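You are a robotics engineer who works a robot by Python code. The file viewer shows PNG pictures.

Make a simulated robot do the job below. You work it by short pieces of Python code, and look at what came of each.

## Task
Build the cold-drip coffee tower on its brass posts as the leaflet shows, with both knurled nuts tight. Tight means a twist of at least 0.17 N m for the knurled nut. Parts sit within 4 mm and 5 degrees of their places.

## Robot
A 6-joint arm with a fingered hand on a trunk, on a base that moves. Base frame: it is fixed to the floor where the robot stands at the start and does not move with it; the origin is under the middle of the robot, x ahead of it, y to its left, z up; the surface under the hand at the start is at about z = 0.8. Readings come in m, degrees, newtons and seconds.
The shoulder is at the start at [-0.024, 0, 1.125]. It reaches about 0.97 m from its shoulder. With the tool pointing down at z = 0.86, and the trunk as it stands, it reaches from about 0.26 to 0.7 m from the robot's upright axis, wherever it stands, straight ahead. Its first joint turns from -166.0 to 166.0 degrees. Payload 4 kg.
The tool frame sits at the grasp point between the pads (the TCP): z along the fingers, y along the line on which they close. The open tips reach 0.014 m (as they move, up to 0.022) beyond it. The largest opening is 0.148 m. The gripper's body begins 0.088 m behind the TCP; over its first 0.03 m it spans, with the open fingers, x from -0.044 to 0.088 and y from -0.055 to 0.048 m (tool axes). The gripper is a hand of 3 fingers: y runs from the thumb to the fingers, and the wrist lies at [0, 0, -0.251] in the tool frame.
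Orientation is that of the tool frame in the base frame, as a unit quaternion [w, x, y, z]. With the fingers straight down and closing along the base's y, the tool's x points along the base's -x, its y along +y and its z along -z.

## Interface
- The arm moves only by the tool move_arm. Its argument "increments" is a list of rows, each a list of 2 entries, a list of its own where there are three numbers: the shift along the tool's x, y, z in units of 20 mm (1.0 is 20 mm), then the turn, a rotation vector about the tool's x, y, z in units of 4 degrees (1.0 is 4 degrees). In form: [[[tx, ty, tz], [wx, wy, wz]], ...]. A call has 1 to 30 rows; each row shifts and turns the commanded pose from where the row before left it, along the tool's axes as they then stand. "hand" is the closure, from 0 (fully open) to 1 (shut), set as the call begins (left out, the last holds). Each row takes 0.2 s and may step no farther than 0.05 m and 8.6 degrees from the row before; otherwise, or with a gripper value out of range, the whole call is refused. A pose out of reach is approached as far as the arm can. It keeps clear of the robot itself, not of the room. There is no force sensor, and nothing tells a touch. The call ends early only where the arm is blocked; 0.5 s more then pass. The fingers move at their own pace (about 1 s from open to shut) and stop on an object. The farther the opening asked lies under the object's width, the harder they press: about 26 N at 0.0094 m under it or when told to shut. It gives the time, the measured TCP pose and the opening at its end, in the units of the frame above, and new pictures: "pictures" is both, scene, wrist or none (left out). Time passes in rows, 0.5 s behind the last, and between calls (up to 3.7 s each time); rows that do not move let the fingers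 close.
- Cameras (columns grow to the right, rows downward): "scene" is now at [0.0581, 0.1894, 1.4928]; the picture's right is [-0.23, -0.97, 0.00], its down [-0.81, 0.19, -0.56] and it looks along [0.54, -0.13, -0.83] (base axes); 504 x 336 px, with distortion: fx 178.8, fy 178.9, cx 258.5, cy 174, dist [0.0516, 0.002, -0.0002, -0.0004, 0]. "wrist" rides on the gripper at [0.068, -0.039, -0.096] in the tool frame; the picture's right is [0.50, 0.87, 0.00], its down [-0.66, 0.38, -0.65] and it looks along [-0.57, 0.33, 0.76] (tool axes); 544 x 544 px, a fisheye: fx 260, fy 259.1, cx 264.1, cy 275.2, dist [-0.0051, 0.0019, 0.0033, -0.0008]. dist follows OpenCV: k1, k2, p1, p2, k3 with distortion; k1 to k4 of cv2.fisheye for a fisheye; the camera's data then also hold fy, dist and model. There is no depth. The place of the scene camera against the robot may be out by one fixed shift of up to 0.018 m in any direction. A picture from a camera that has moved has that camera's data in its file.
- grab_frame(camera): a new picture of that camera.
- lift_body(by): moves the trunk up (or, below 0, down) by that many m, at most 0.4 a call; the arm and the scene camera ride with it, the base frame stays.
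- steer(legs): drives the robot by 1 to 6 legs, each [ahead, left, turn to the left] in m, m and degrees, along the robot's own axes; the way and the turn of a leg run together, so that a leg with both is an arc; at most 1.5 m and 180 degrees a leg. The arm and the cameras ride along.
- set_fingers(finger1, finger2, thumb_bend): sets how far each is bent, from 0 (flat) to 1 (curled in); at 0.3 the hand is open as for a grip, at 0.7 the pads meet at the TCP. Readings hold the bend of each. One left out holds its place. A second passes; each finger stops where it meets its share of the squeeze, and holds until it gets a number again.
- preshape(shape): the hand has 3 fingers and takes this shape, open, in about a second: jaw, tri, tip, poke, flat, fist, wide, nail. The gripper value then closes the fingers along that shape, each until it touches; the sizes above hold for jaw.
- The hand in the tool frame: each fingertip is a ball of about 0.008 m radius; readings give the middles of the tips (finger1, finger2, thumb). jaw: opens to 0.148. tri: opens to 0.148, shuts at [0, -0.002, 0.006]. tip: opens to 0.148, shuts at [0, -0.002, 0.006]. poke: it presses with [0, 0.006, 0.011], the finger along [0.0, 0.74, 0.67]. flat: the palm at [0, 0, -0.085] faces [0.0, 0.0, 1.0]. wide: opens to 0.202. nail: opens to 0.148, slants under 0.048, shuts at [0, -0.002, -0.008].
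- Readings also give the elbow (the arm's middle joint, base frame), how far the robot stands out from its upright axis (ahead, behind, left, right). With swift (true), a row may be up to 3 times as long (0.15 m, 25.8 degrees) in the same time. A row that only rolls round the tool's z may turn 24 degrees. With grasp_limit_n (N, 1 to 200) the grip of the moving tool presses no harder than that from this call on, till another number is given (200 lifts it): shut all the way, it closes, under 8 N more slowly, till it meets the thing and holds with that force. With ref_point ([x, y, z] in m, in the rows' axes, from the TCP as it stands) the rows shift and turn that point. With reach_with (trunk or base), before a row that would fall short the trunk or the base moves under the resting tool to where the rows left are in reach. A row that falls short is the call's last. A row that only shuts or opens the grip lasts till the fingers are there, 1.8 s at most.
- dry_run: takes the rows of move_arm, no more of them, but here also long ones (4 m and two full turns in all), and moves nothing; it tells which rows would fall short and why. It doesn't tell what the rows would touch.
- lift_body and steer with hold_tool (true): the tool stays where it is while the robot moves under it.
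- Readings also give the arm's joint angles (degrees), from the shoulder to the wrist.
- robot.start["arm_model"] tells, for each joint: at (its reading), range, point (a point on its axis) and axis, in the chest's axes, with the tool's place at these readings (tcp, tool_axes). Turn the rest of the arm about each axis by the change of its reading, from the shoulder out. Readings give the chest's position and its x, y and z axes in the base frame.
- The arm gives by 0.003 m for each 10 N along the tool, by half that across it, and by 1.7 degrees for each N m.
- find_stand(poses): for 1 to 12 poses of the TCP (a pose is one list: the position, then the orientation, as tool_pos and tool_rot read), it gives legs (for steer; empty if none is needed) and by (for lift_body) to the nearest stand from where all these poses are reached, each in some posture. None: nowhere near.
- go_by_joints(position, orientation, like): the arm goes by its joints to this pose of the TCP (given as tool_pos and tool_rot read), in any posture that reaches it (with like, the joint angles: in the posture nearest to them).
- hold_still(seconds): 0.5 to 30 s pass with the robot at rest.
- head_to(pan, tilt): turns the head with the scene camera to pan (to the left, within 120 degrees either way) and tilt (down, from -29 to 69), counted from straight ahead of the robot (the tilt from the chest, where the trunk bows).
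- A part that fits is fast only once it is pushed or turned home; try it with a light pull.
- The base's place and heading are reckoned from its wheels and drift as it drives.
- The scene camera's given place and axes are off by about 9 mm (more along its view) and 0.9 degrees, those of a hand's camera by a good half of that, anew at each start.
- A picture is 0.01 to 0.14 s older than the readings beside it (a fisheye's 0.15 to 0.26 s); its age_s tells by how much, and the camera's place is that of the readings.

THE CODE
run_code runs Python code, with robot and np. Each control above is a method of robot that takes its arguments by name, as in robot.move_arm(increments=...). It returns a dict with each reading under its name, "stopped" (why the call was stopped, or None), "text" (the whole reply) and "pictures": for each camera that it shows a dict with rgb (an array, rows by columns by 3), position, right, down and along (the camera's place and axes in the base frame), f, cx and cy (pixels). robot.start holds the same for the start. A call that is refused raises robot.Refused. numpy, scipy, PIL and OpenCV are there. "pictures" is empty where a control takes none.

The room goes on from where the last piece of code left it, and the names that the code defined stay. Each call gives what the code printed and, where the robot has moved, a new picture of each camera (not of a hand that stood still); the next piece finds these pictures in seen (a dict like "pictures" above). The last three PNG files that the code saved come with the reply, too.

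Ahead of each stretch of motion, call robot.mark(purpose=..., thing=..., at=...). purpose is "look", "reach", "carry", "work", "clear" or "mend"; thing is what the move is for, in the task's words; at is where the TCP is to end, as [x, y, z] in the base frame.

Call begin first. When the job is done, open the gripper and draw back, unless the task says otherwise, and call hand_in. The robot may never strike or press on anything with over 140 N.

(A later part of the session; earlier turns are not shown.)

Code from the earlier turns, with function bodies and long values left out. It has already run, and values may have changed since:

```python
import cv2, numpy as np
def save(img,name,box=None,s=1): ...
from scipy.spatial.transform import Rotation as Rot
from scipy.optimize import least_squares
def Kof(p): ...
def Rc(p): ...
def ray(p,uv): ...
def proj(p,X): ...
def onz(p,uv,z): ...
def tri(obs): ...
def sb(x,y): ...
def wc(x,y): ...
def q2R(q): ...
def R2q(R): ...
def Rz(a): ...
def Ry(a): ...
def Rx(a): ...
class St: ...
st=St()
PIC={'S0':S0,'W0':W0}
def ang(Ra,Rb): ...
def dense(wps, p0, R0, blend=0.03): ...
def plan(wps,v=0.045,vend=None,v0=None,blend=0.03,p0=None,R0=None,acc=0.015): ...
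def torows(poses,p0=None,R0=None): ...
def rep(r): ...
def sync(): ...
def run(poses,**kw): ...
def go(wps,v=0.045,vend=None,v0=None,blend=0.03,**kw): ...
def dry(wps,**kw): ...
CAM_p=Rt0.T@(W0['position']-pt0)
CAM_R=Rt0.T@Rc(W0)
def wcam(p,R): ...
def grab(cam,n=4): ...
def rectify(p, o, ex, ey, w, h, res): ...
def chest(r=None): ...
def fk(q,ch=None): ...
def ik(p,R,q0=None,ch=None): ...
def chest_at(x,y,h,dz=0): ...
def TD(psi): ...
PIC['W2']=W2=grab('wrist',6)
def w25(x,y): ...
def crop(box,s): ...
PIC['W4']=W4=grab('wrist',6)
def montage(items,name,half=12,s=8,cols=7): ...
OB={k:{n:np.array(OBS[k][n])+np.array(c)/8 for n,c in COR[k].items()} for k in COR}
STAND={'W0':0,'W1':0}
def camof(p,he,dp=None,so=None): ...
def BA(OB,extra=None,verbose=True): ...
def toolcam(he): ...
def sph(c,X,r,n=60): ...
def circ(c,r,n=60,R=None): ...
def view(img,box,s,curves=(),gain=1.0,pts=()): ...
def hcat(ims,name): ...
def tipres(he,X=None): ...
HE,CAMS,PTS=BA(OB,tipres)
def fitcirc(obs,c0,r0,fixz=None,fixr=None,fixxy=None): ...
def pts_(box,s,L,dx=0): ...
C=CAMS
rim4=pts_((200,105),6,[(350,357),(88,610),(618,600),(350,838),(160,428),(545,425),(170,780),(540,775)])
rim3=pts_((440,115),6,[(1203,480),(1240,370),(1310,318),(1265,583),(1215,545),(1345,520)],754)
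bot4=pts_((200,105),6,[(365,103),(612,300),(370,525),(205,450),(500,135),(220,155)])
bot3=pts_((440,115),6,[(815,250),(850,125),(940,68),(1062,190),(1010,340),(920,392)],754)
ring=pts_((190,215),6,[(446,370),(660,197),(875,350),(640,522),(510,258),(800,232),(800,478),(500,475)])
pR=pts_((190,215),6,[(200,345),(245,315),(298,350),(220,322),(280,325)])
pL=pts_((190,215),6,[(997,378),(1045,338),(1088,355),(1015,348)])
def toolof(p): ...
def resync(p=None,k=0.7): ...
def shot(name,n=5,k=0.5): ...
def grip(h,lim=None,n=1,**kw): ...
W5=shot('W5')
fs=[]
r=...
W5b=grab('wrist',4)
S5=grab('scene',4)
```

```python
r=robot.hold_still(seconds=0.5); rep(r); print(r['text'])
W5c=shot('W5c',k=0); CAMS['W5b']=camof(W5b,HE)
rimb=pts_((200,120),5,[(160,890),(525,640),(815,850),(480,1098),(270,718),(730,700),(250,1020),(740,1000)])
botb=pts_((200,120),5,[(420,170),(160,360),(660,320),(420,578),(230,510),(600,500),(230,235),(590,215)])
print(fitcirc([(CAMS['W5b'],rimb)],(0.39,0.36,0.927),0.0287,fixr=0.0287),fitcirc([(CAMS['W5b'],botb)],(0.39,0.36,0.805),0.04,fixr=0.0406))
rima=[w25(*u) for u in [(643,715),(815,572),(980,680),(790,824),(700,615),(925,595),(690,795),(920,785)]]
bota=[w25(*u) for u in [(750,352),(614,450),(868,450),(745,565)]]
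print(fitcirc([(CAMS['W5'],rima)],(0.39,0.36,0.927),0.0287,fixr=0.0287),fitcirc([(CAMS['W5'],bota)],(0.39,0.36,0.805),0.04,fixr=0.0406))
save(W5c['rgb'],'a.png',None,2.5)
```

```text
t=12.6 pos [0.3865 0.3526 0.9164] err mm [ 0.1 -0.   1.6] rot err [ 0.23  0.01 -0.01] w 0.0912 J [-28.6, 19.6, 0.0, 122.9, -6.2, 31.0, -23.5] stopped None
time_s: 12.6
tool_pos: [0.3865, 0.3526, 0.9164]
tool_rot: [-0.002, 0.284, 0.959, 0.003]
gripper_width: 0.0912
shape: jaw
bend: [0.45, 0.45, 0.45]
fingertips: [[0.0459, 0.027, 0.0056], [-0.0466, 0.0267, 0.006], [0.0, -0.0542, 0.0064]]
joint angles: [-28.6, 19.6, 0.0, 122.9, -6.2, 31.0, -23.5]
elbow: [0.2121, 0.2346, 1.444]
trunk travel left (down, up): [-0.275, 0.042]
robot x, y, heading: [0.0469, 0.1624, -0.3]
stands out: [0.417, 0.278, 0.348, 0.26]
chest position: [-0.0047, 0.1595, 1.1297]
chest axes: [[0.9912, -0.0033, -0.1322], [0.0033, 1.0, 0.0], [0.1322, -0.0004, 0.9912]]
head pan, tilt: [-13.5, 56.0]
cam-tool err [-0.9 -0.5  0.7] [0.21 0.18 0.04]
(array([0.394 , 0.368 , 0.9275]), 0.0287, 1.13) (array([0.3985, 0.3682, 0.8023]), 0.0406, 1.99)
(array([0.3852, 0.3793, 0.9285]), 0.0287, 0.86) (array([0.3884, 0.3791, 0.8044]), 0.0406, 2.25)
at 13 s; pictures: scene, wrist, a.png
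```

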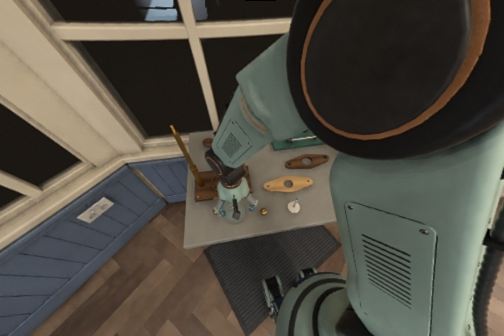

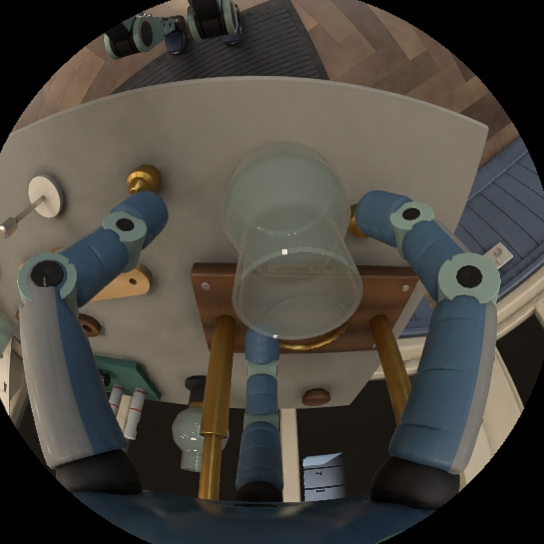

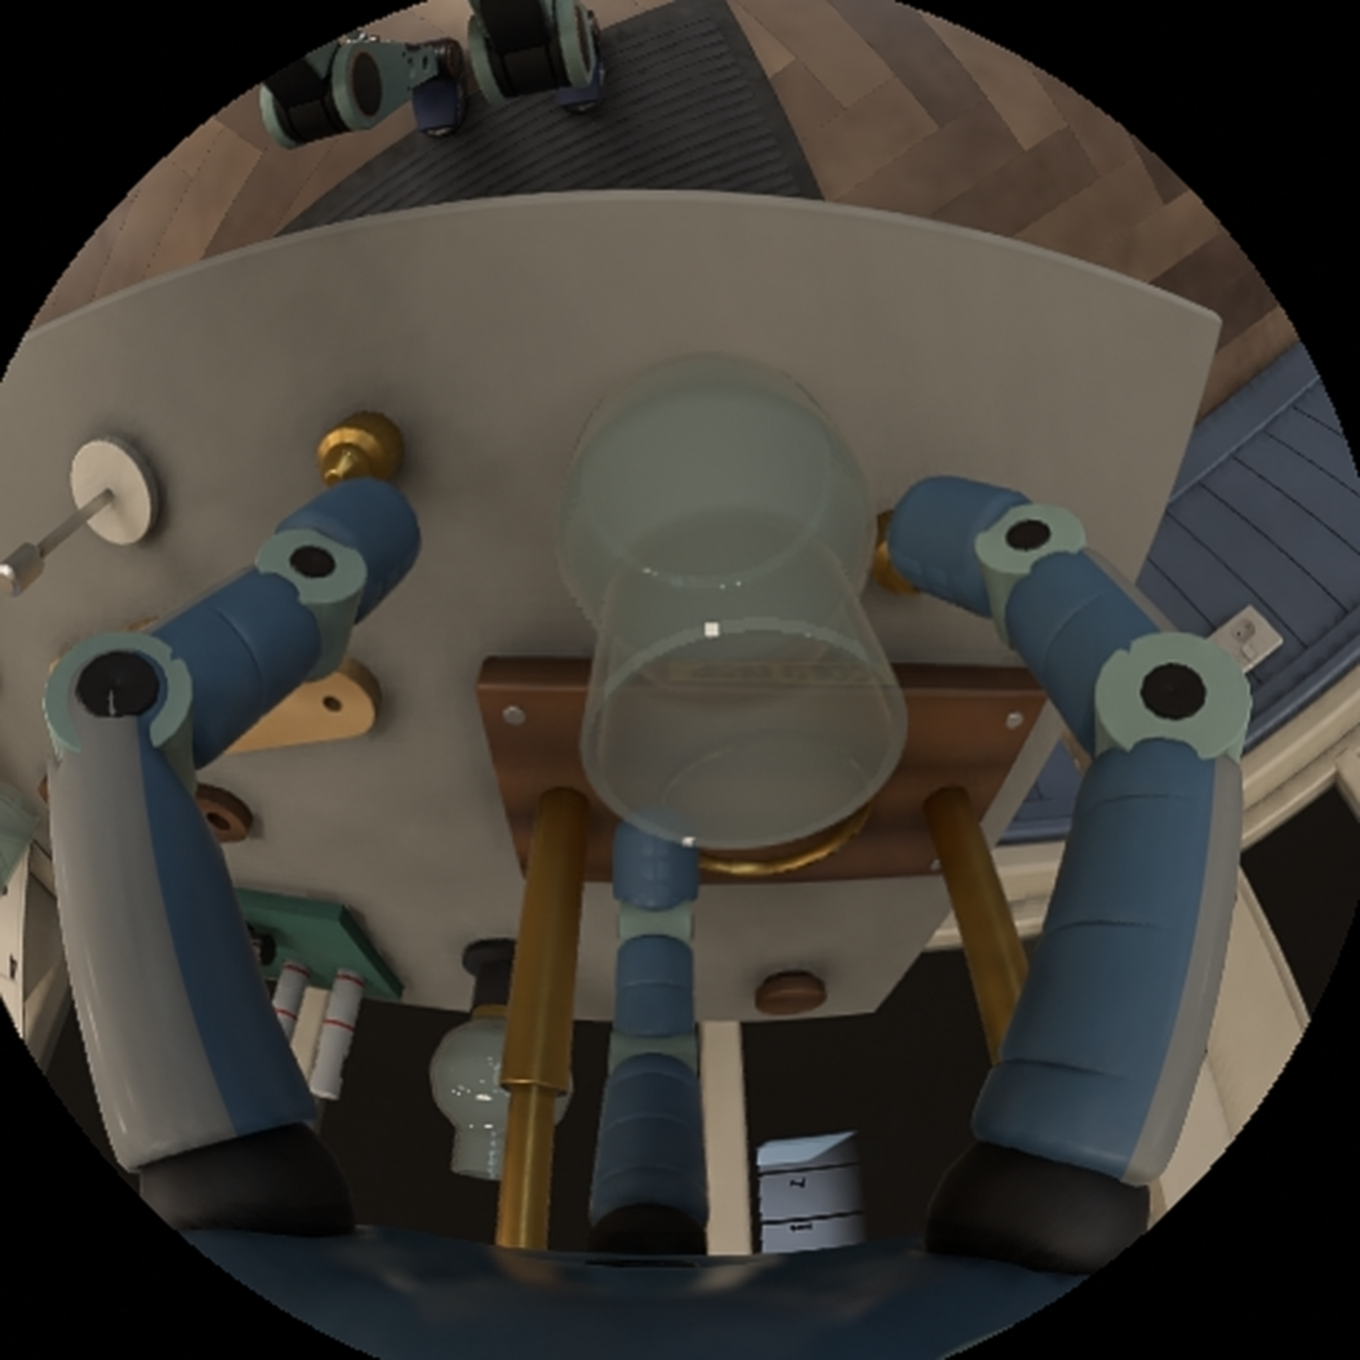

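```python
p0=np.array([0.3899,0.3561,0.9882]);R0=TD(57)
print(np.round(np.array(torows(plan([((0.387,0.353,0.96),TD(57)),((0.387,0.353,0.914),TD(57))],v=0.025,vend=0.008,p0=p0,R0=R0),p0,R0)).reshape(-1,6),3))
nl=onz(CAMS['W4'],w25(855,455),0.81); print('nutL',nl,proj(CAMS['W5c'],nl)*2.5)
robot.mark(purpose='mend',thing='carafe',at=[0.395,0.368,0.913])
r=go([((0.395,0.368,0.913),TD(57))],v=0.008)
W6=shot('W6',n=3)
hcat([view(W6['rgb'],(120,120,420,380),4,[proj(CAMS['W6'],circ((0.394,0.368,0.9275),0.0287))],gain=1.6)],'a.png')
```

```text
[[ 0.022 -0.126  0.917  0.     0.     0.   ]
 [ 0.01  -0.059  1.089  0.     0.     0.   ]
 [ 0.004 -0.024  1.067  0.     0.     0.   ]
 [ 0.     0.     0.637  0.     0.     0.   ]]
nutL [0.4143 0.4386 0.81  ] [908.3796 538.6611]
t=13.7 pos [0.3957 0.3679 0.9161] err mm [ 0.7 -0.1  3.1] rot err [ 0.22 -0.07  0.01] w 0.0912 J [-30.1, 21.2, 0.0, 120.2, -7.1, 32.0, -21.3] stopped None
resync [ 0.7 -1.   3. ] [ 0.2  -0.13  0.04]
at 14 s; pictures: scene, wrist, a.png
```

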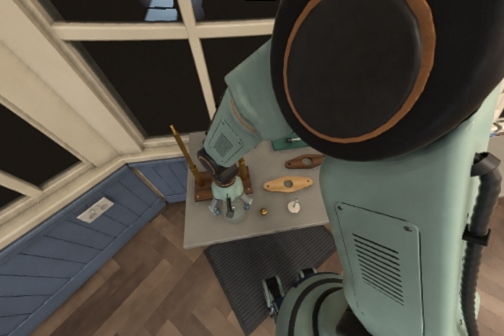

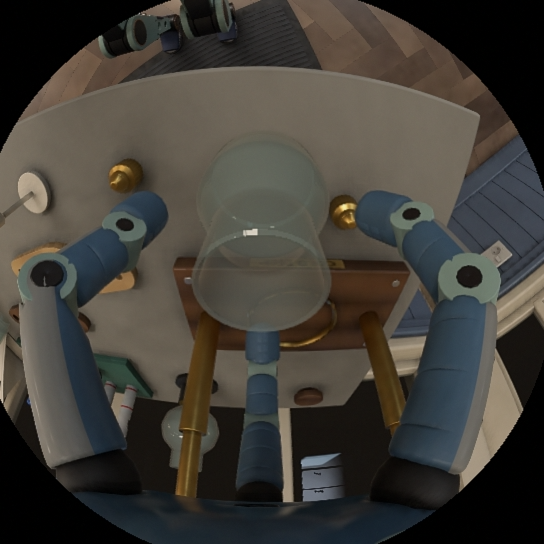

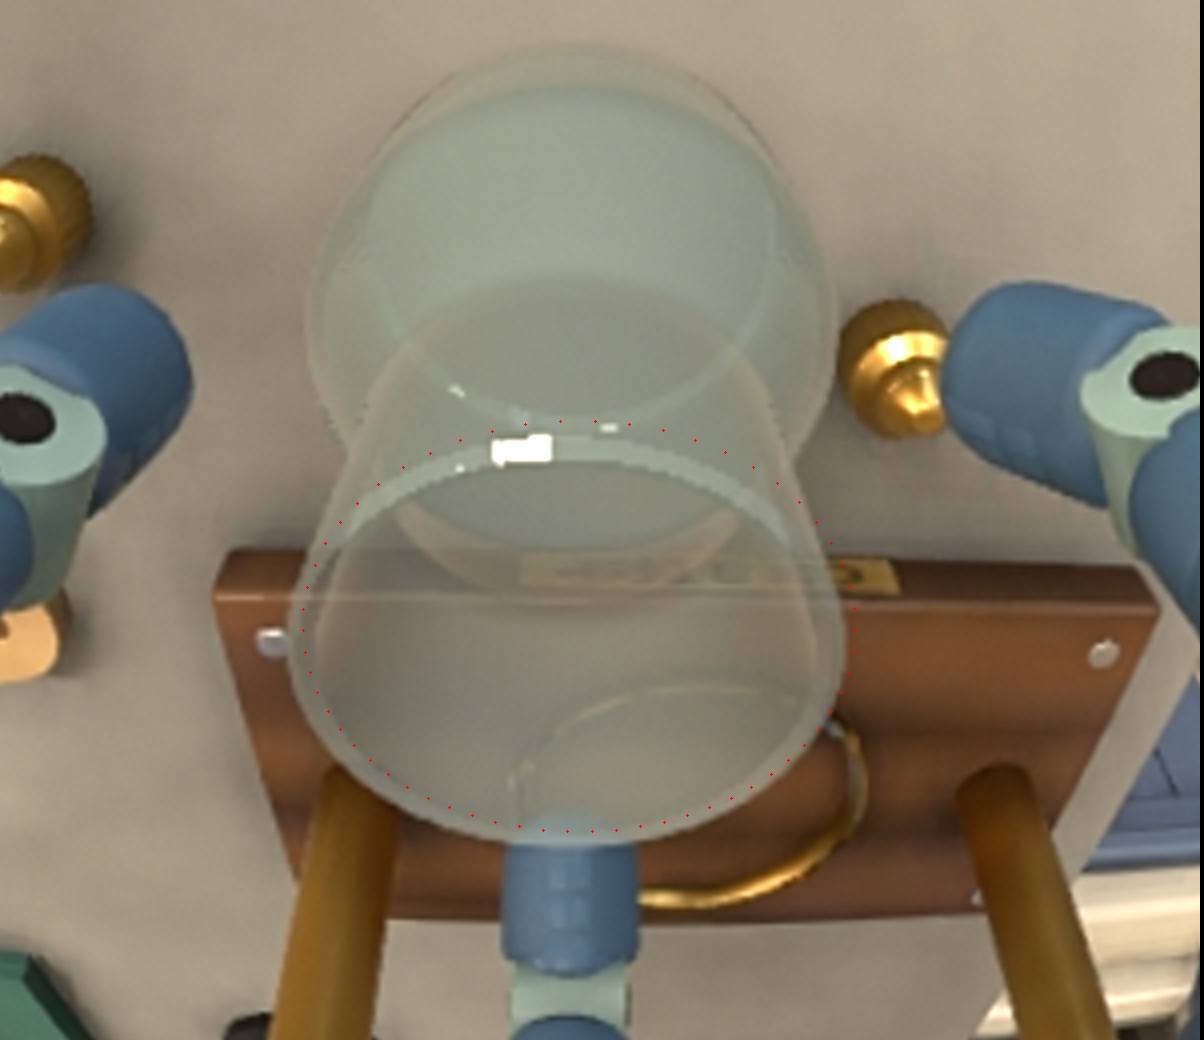

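```python
robot.mark(purpose='reach',thing='carafe',at=[0.395,0.368,0.915])
r=grip(1.0,15)
W7=shot('W7',n=3,k=0)
hcat([view(W7['rgb'],(120,120,420,380),4,[proj(CAMS['W7'],circ((0.395,0.368,0.9275),0.0287))],gain=1.6)],'a.png')
```

```text
t=15.9 pos [0.3956 0.3681 0.9157] err mm [0.2 0.6 1.2] rot err [ 0.12 -0.   -0.01] w 0.0502 J [-30.1, 21.2, 0.0, 120.3, -7.1, 31.9, -21.3] stopped None
[0.57, 0.56, 0.57] [[0.0285, 0.0171, 0.0062], [-0.0292, 0.0171, 0.005], [0.0004, -0.031, 0.0062]]
cam-tool err [ 0.3 -0.8  0.9] [ 0.09 -0.14  0.06]
at 16 s; pictures: scene, wrist, a.png
```

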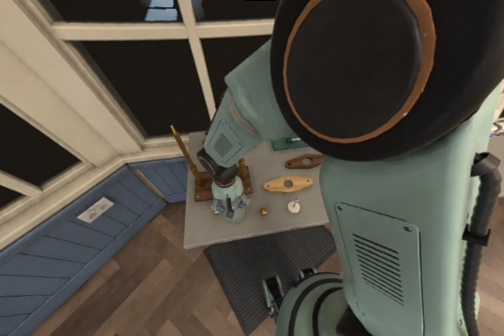

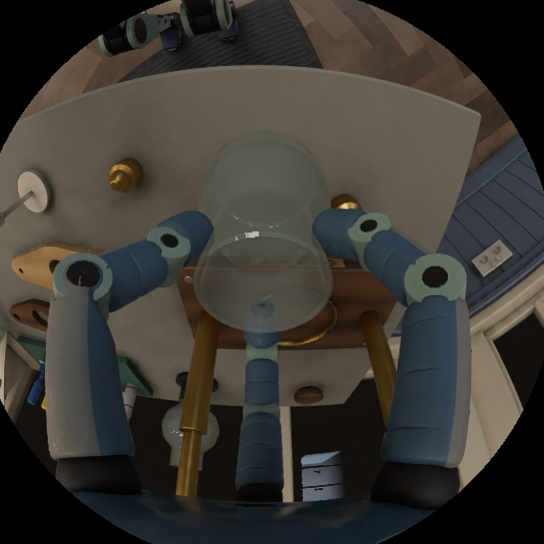

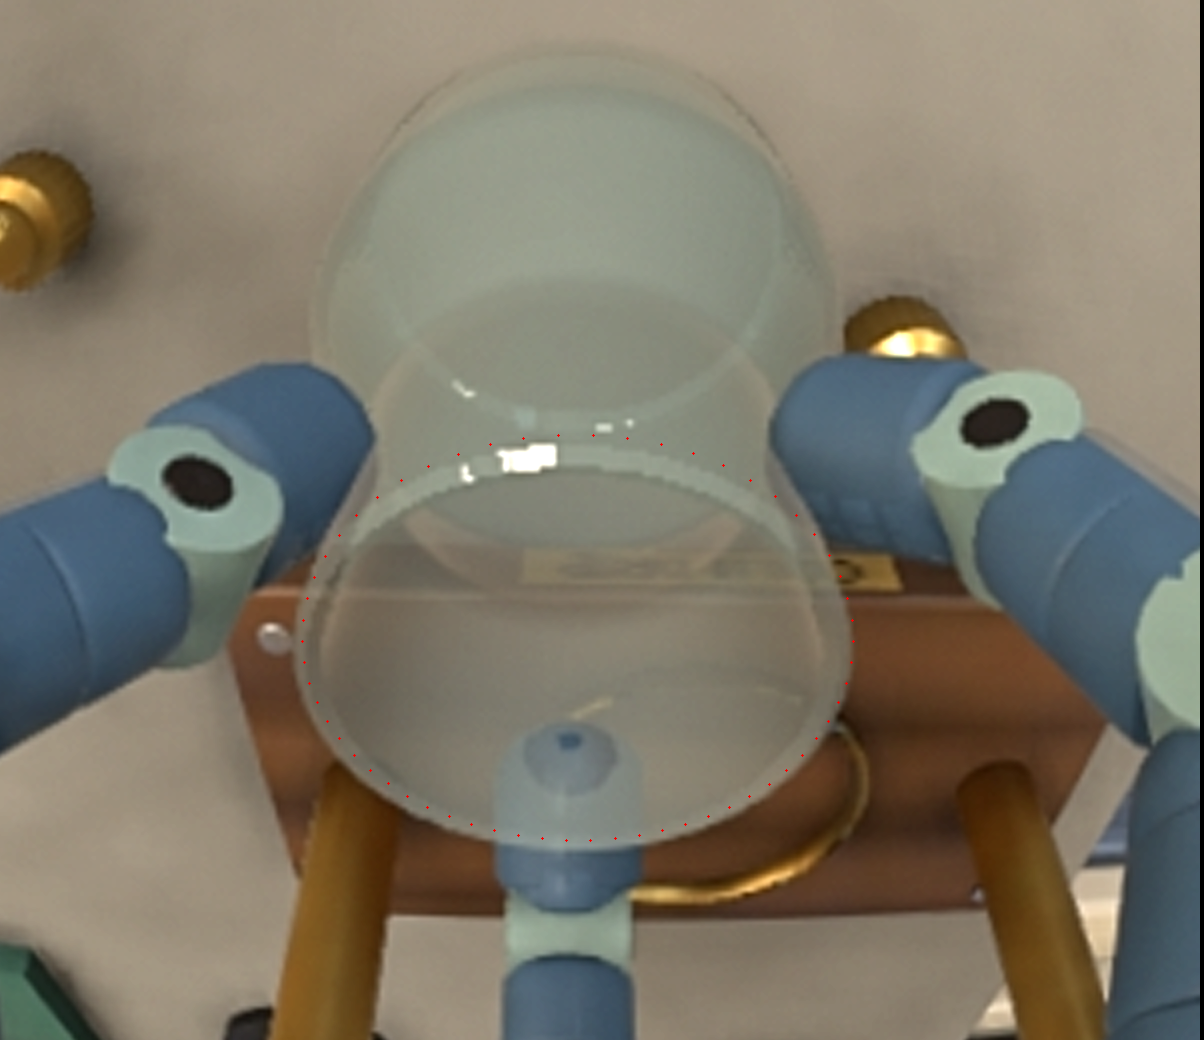

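```python
TC=np.array([0.539,0.393])
robot.mark(purpose='carry',thing='carafe',at=[0.539,0.393,0.937])
r=go([((0.397,0.369,0.968),TD(57)),((0.49,0.391,0.968),TD(57)),((0.539,0.393,0.965),TD(57)),((0.539,0.393,0.951),TD(57))],v=0.03,vend=0.008,v0=0.01,blend=0.02)
W8=shot('W8',n=4); c=CAMS['W8']; tp,tR=toolof(W8)
hcat([view(W8['rgb'],(120,100,420,360),4.5,[proj(c,circ((0.539,0.393,0.825),0.0468)),proj(c,circ(tp+[0,0,0.012],0.0287))],gain=1.8)],'a.png')
print(r['text'])
```

```text
t=18.1 pos [0.5393 0.3939 0.9499] err mm [ 0.3  0.9 -1.1] rot err [0.03 0.11 0.01] w 0.0502 J [-25.2, 33.2, 0.0, 88.5, -3.9, 51.6, -29.7] stopped None
resync [-1.   0.  -1.2] [0.04 0.18 0.04]
time_s: 18.1
tool_pos: [0.5393, 0.3939, 0.9499]
tool_rot: [-0.001, 0.284, 0.959, 0.0]
gripper_width: 0.0502
shape: jaw
bend: [0.57, 0.56, 0.57]
fingertips: [[0.0285, 0.0171, 0.0062], [-0.0292, 0.0171, 0.005], [0.0004, -0.031, 0.0062]]
joint angles: [-25.2, 33.2, 0.0, 88.5, -3.9, 51.6, -29.7]
elbow: [0.2743, 0.2607, 1.3862]
joints allow a turn about the tool's z of: [200.0, -140.0]
trunk travel left (down, up): [-0.275, 0.042]
robot x, y, heading: [0.0469, 0.1624, -0.3]
stands out: [0.56, 0.278, 0.348, 0.26]
chest position: [-0.0046, 0.1596, 1.1297]
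chest axes: [[0.9912, -0.0033, -0.1324], [0.0033, 1.0, -0.0001], [0.1324, -0.0004, 0.9912]]
head pan, tilt: [-13.5, 56.0]
at 18 s; pictures: scene, wrist, a.png
```

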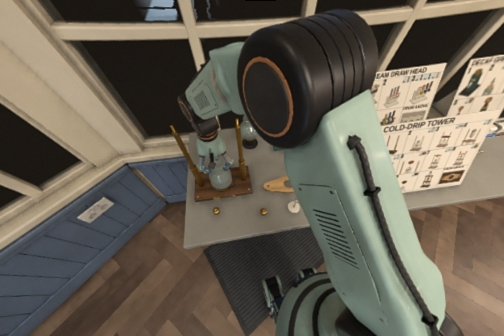

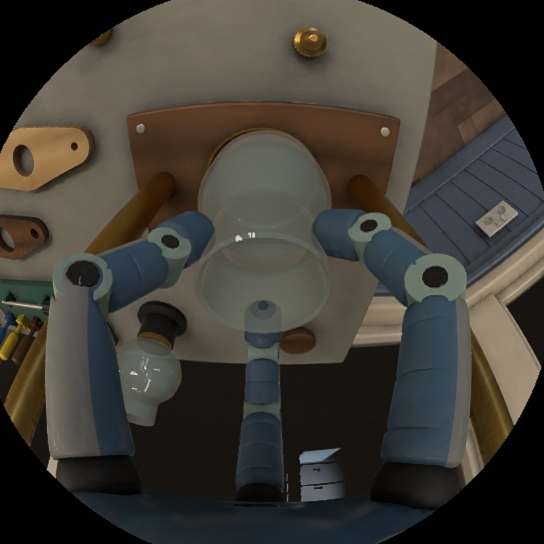

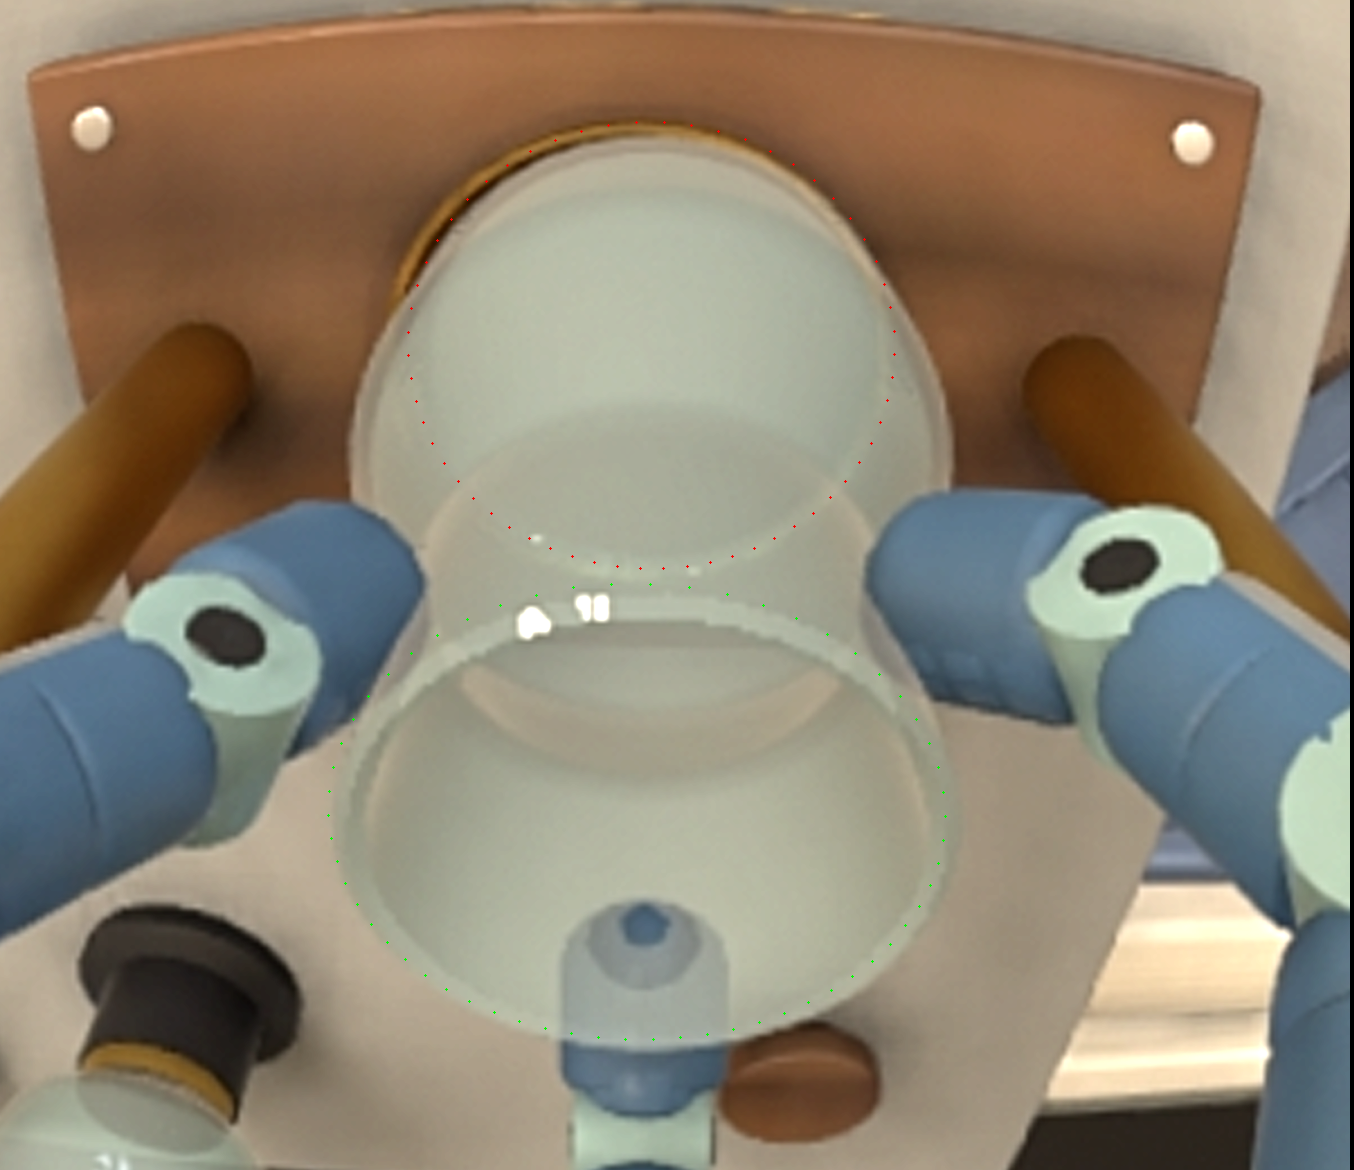

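```python
def blob(p,uv,rad,dark=True,chan=None):
    img=p['rgb'].astype(float); g=img.mean(2) if chan is None else img@np.array(chan)
    uv=np.array(uv,float)
    for it in range(4):
        x0,y0=np.round(uv).astype(int); R=int(rad*1.7+2)
        yy,xx=np.mgrid[y0-R:y0+R+1,x0-R:x0+R+1]; a=g[yy,xx]; d=np.hypot(xx-uv[0],yy-uv[1])
        bg=np.median(a[(d>rad*1.3)&(d<=R)]); v=(bg-a) if dark else (a-bg); v[d>rad*1.5+1]=0
        fg=np.percentile(v[v>0.25*v.max()],50); w=np.clip((v/fg-0.2)/0.6,0,1)
        uv=np.array([(w*xx).sum(),(w*yy).sum()])/w.sum()
    return uv
def addobs(n,keys,show=None):
    c=CAMS[n]
    for k in keys:
        uv=proj(c,PTS[k]); D=np.linalg.norm(PTS[k]-c['position'])
        rad={'l':0.005,'d':0.008,'s':0.0042}[k[0]]/D*260
        OB[k][n]=blob(PIC[n],uv,rad,dark=k[0]!='s',chan=(0,0,1) if k[0]=='s' else (1,0,0)); print(n,k,(OB[k][n]-uv).round(1))
addobs('W8',['sFR','sFL','lL','dL']); addobs('W5c',['sFR','sFL','lL']); addobs('W6',['sFL']); addobs('W7',['sFL','sFR'])
montage([(k+' '+n,PIC[n],uv) for k in OB for n,uv in OB[k].items() if n>'W4'],'a.png')
HE,cams,PTS=BA(OB,tipres); CAMS.update(cams)
```

```text
W8 sFR [-1.4  2.7]
W8 sFL [-3.6  1.5]
W8 lL [-0.9  2.1]
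W8 dL [ 1.8 -0.2]
W5c sFR [-2.1  1.1]
W5c sFL [-1.7  1. ]
W5c lL [-1.7  1.9]
W6 sFL [-2.8  3.9]
W7 sFL [ 8.8 -0.7]
W7 sFR [0.3 3. ]
he mm [-1.2043  3.7737  3.92  ] +- [1.6118 1.0029 2.1786] deg [ 0.518  -0.1136  0.4864] +- [0.1285 0.1768 0.1061] so [ 0.0016  0.004   0.0002 -0.0016] cost 121.96498402607108
W0 [-0.   0.1 -0. ] [ 0.17 -0.02 -0.07]
W1 [ 0.  -0.1  0.1] [ 0.02 -0.02  0.05]
W2 [ 0.1  0.3 -0. ] [ 0.05  0.   -0.05]
W3 [ 0.1 -0.5  0.3] [-0.15 -0.02 -0.02]
W4 [ 0.7 -1.1  0.1] [-0.07 -0.04  0.03]
W5c [-0.   0.4 -0. ] [0.04 0.   0.03]
W6 [-2.   0.7 -0.5] [0.02 0.14 0.12]
W7 [ 0.8 -0.7 -1.2] [ 0.01  0.   -0.61]
W8 [-0.7  0.6  1.5] [-0.04  0.01 -0.  ]
lL [0.4732 0.2048 0.8155] {'W0': [-0.2, 0.2], 'W3': [-0.1, 0.3], 'W4': [-0.3, 0.0], 'W1': [0.4, -0.0], 'W2': [-0.1, 0.4], 'W8': [0.2, -0.2], 'W5c': [0.0, -0.3]}
lR [0.4534 0.0262 0.8159] {'W0': [-0.0, 0.1], 'W3': [-0.0, -0.1], 'W1': [0.0, -0.0]}
dL [0.5644 0.0748 0.8115] {'W0': [0.3, -0.1], 'W3': [-0.2, -0.1], 'W4': [0.7, -0.4], 'W8': [-0.5, 0.6]}
sFR [0.4754 0.2907 0.8259] {'W0': [-0.3, 0.1], 'W4': [-0.3, 0.2], 'W8': [-0.1, -0.1], 'W5c': [0.0, 0.4], 'W7': [0.3, -0.7]}
sFL [0.4916 0.4985 0.8257] {'W0': [-0.0, 0.2], 'W3': [0.0, -0.1], 'W4': [-0.0, -0.1], 'W8': [0.3, -0.0], 'W5c': [0.1, -0.1], 'W6': [0.3, -0.5], 'W7': [-7.1, 0.8]}
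sBR [0.5842 0.2817 0.8238] {'W0': [-0.1, 0.2], 'W3': [0.0, -0.2]}
or [ 0.4152 -0.1035  0.8234] {'W0': [0.1, 0.1], 'W3': [-0.1, 0.0], 'W2': [0.0, -0.0]}
ft [0.3576 0.1298 0.8766] {'W0': [-0.1, -0.9], 'W3': [0.1, 0.0], 'W4': [0.1, 0.2], 'W2': [-0.0, -0.0]}
lf [ 0.3216 -0.1658  0.8118] {'W0': [0.3, -0.3], 'W3': [-0.1, 0.1], 'W1': [-0.2, 0.1], 'W2': [0.2, -0.0]}
g1 [0.6642 0.117  0.8167] {'W0': [0.2, 0.0], 'W3': [-0.0, 0.1], 'W4': [-0.1, 0.1], 'W2': [-0.1, -0.2]}
at 18 s; pictures: a.png
```

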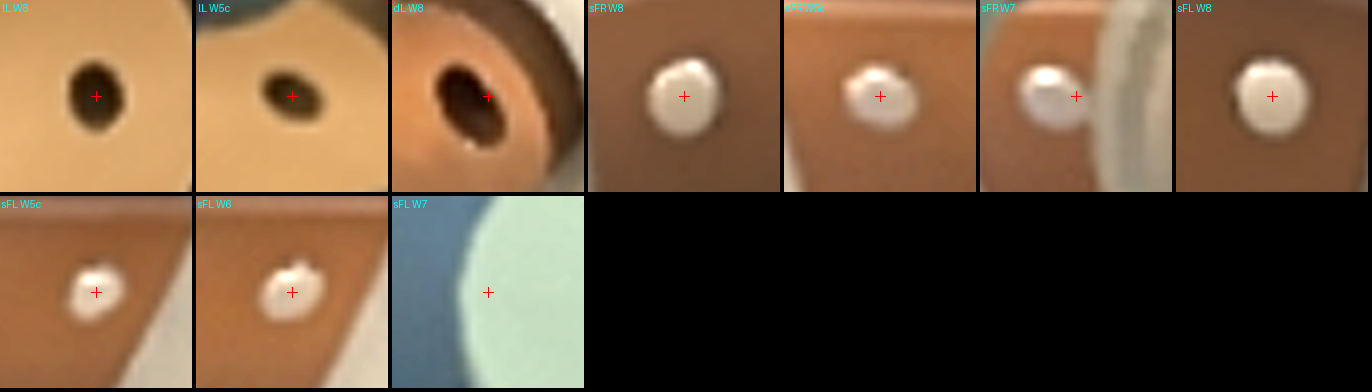

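```python
OB['sFL'].pop('W7'); OB['sFR']['W7']+=np.array([-21,1])/8; OB['dL']['W8']+=np.array([-16,11])/8
import inspect
SIG=np.array([.0008]*3+[np.radians(.1)]*3)
def BA(OB,extra=None,verbose=True):
    names=sorted({n for k in OB for n in OB[k]}); keys=[k for k in OB if len(OB[k])>1]
    X0=np.array([PTS[k] if k in PTS else tri([(CAMS.get(n,PIC[n]),uv) for n,uv in OB[k].items()])[0] for k in keys])
    def un(x):
        he=x[:6]; so=x[6:10]; dp=x[10:10+6*len(names)].reshape(-1,6); X=x[10+6*len(names):].reshape(-1,3); return he,so,dp,X
    JS={n:[j for j,k in enumerate(keys) if n in OB[k]] for n in names}; UV={n:np.array([OB[keys[j]][n] for j in JS[n]]) for n in names}
    def f(x):
        he,so,dp,X=un(x); res=[]
        for i,n in enumerate(names):
            if JS[n]: res.append(((proj(camof(PIC[n],he,dp[i],so if STAND.get(n,1)==0 else None),X[JS[n]]).reshape(-1,2)-UV[n])/0.25).ravel())
        res+= [he[:3]/0.003,he[3:]/np.radians(0.35),so/[.005,.005,.001,.008],(dp/SIG).ravel()]
        if extra: res.append(extra(he,dict(zip(keys,X))))
        return np.concatenate(res)
    x0=np.r_[HE,np.zeros(4+6*len(names)),X0.ravel()]
    s=least_squares(f,x0,x_scale=1e-3,loss='soft_l1',f_scale=2,max_nfev=30)
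    he,so,dp,X=un(s.x); C=np.linalg.inv(s.jac.T@s.jac); sd=np.sqrt(np.diag(C))
    cams={n:camof(PIC[n],he,dp[i],so if STAND.get(n,1)==0 else None) for i,n in enumerate(names)}
    print('he mm',he[:3]*1e3,'+-',sd[:3]*1e3,'deg',np.degrees(he[3:]),'+-',np.degrees(sd[3:6]),'so',so,'cost',s.cost)
    if verbose:
        for i,n in enumerate(names): print(n,(dp[i,:3]*1e3).round(1),np.degrees(dp[i,3:]).round(2))
    for j,k in enumerate(keys):
        e={n:(proj(cams[n],X[j])-uv).round(1).tolist() for n,uv in OB[k].items()}
        print(k,X[j],{n:v for n,v in e.items() if max(map(abs,v))>0.45})
    return he,cams,dict(zip(keys,X))
def flat(he,X):
    return np.r_[tipres(he)*0.6,(X['lL'][2]-X['lR'][2])/.0003,(X['sFL'][2]-X['sFR'][2])/.0003,(X['sBR'][2]-X['sFR'][2])/.0005,(X['dL'][2]-X['lL'][2])/.001]
HE,cams,PTS=BA(OB,flat); CAMS.update(cams); C=CAMS
zp=PTS['sFR'][2]-0.0015
rc=fitcirc([(C['W4'],ring)],(0.54,0.39,0.825),0.04,fixz=zp+0.003); print('ring',rc,(PTS['sFL']+PTS['sBR'])/2)
b8=pts_((120,100),4.5,[(650,185),(412,340),(888,340),(650,578),(470,235),(830,240),(535,540),(780,535)])
print('foot',fitcirc([(C['W8'],b8)],(0.539,0.393,0.84),0.04,fixz=0.8405))
r8=pts_((120,100),4.5,[(640,596),(333,810),(955,810),(645,1047),(430,655),(860,655),(430,980),(860,980)])
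print('rim',fitcirc([(C['W8'],r8)],(0.539,0.393,0.96),0.0287,fixr=0.0287))
r8=pts_((120,100),4.5,[(400,285),(450,205),(530,150),(630,128),(720,135)])
print('ring8',fitcirc([(C['W8'],r8)],(0.539,0.393,0.828),0.0468,fixz=zp+0.004,fixr=rc[1]))
print(st.p, C['W8']['position']-toolof(W8)[1]@(CAM_p+HE[:3]))
```

```text
he mm [-0.656   3.5899  3.4069] +- [1.8899 1.1835 2.5546] deg [ 0.3843 -0.3836  0.5253] +- [0.1267 0.185  0.1238] so [ 0.0013  0.0029 -0.0001 -0.0004] cost 35.16033244624766
W0 [-0.2  0.1 -0.3] [ 0.12 -0.03 -0.12]
W1 [ 0.2 -0.   0.3] [ 0.03 -0.03  0.08]
W2 [0.2 0.3 0.1] [ 0.05  0.01 -0.05]
W3 [ 0.1 -0.6  0.6] [-0.17 -0.04 -0.  ]
W4 [ 1.1 -1.3 -0. ] [-0.13 -0.04  0.02]
W5c [ 0.7  0.2 -0.3] [ 0.04 -0.02 -0.03]
W6 [-1.6  0.5 -0.8] [-0.    0.1   0.07]
W7 [-0.5  0.6 -0.8] [0.04 0.06 0.01]
W8 [-0.3 -0.   1.7] [-0.01  0.01 -0.04]
lL [0.4741 0.2045 0.817 ] {}
lR [0.4545 0.0259 0.8171] {}
dL [0.5639 0.0746 0.8162] {}
sFR [0.4762 0.2904 0.8272] {}
sFL [0.4926 0.4975 0.8274] {}
sBR [0.5843 0.2806 0.8272] {}
or [ 0.4161 -0.1037  0.8248] {}
ft [0.3583 0.1294 0.8778] {'W0': [-0.0, -0.9]}
lf [ 0.3226 -0.166   0.8125] {}
g1 [0.6648 0.1165 0.8196] {}
ring (array([0.5398, 0.3906, 0.8287]), 0.0467, 0.26) [0.5384 0.3891 0.8273]
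foot (array([0.538 , 0.3923, 0.8405]), 0.042, 2.59)
rim (array([0.5366, 0.3932, 0.9666]), 0.0287, 0.49)
ring8 (array([0.5384, 0.3896, 0.8297]), 0.0467, 0.63)
[0.5385 0.393  0.9504] [0.537  0.3925 0.9514]
at 18 s; pictures: none, as the robot has not moved
```

```python
robot.mark(purpose='carry',thing='carafe',at=[0.5395,0.390,0.9355])
r=go([((0.5395,0.390,0.945),TD(57)),((0.5395,0.390,0.935),TD(57))],v=0.006,vend=0.003,blend=0.003)
W9=shot('W9',n=3,k=0); c=CAMS['W9']
hcat([view(W9['rgb'],(120,100,420,360),4.5,gain=1.8)],'a.png')
```

```text
t=19.1 pos [0.5395 0.3889 0.9363] err mm [-0.  -1.1  1.3] rot err [ 0.11 -0.03  0.01] w 0.0501 J [-24.7, 34.4, 0.0, 89.2, -4.0, 49.6, -30.1] stopped None
cam-tool err [-0.8 -2.1 -0.2] [0.11 0.1  0.02]
at 19 s; pictures: scene, wrist, a.png
```

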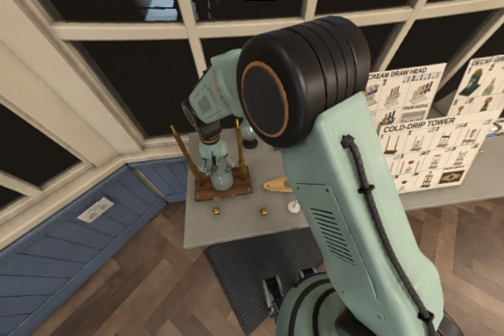

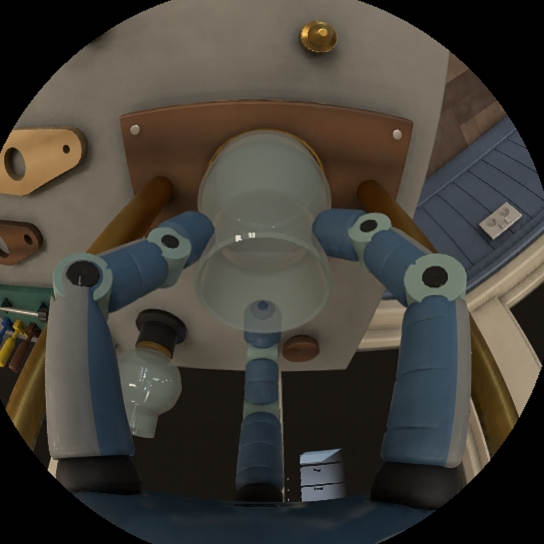

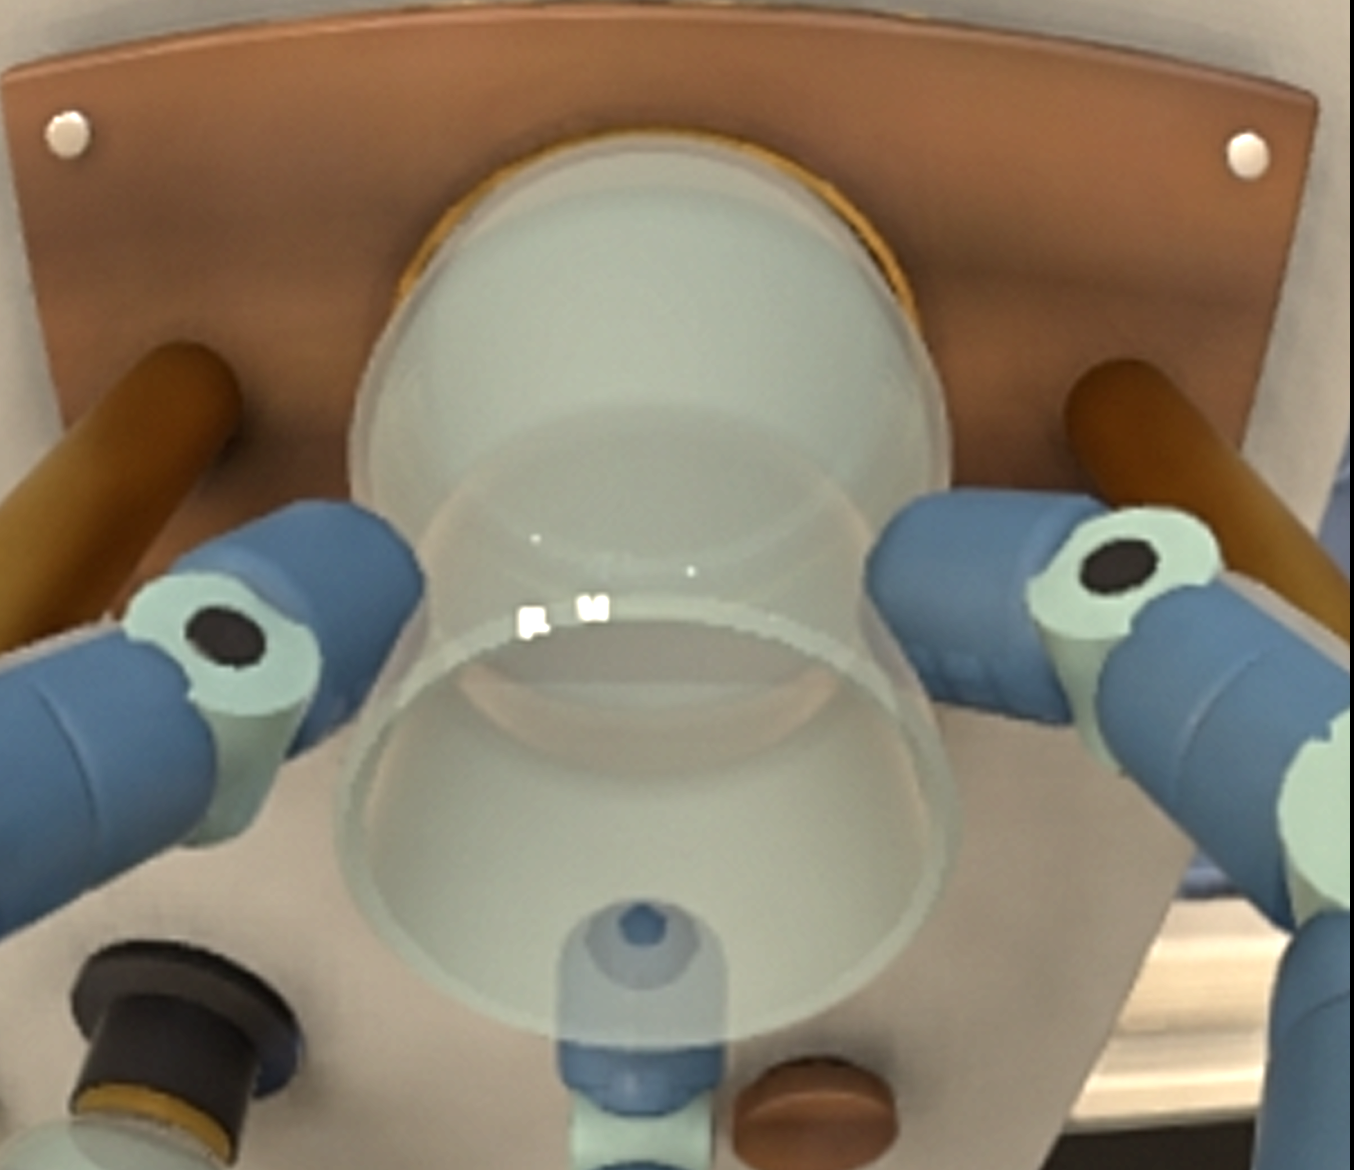

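```python
def top(c,x0,x1,y0,y1,z,res=0.0002,gain=1.6):
    # seen from above, x up, y to the left
    return np.clip(rectify(c,(x1,y1,z),(0,-1,0),(-1,0,0),y1-y0,x1-x0,res)*gain,0,255).astype(np.uint8)
save(np.vstack([top(C['W3'],0.49,0.62,-0.15,0.11,0.8165),top(C['W3'],0.40,0.53,-0.015,0.245,0.817,gain=1.2)[:650,:1300]]),'a.png')
hcat([view(W8['rgb'],(0,115,110,270),6,gain=1.5),view(W2['rgb'],(310,115,430,235),6,gain=1.8)],'b.png')
```

```text
at 19 s; pictures: a.png, b.png
```

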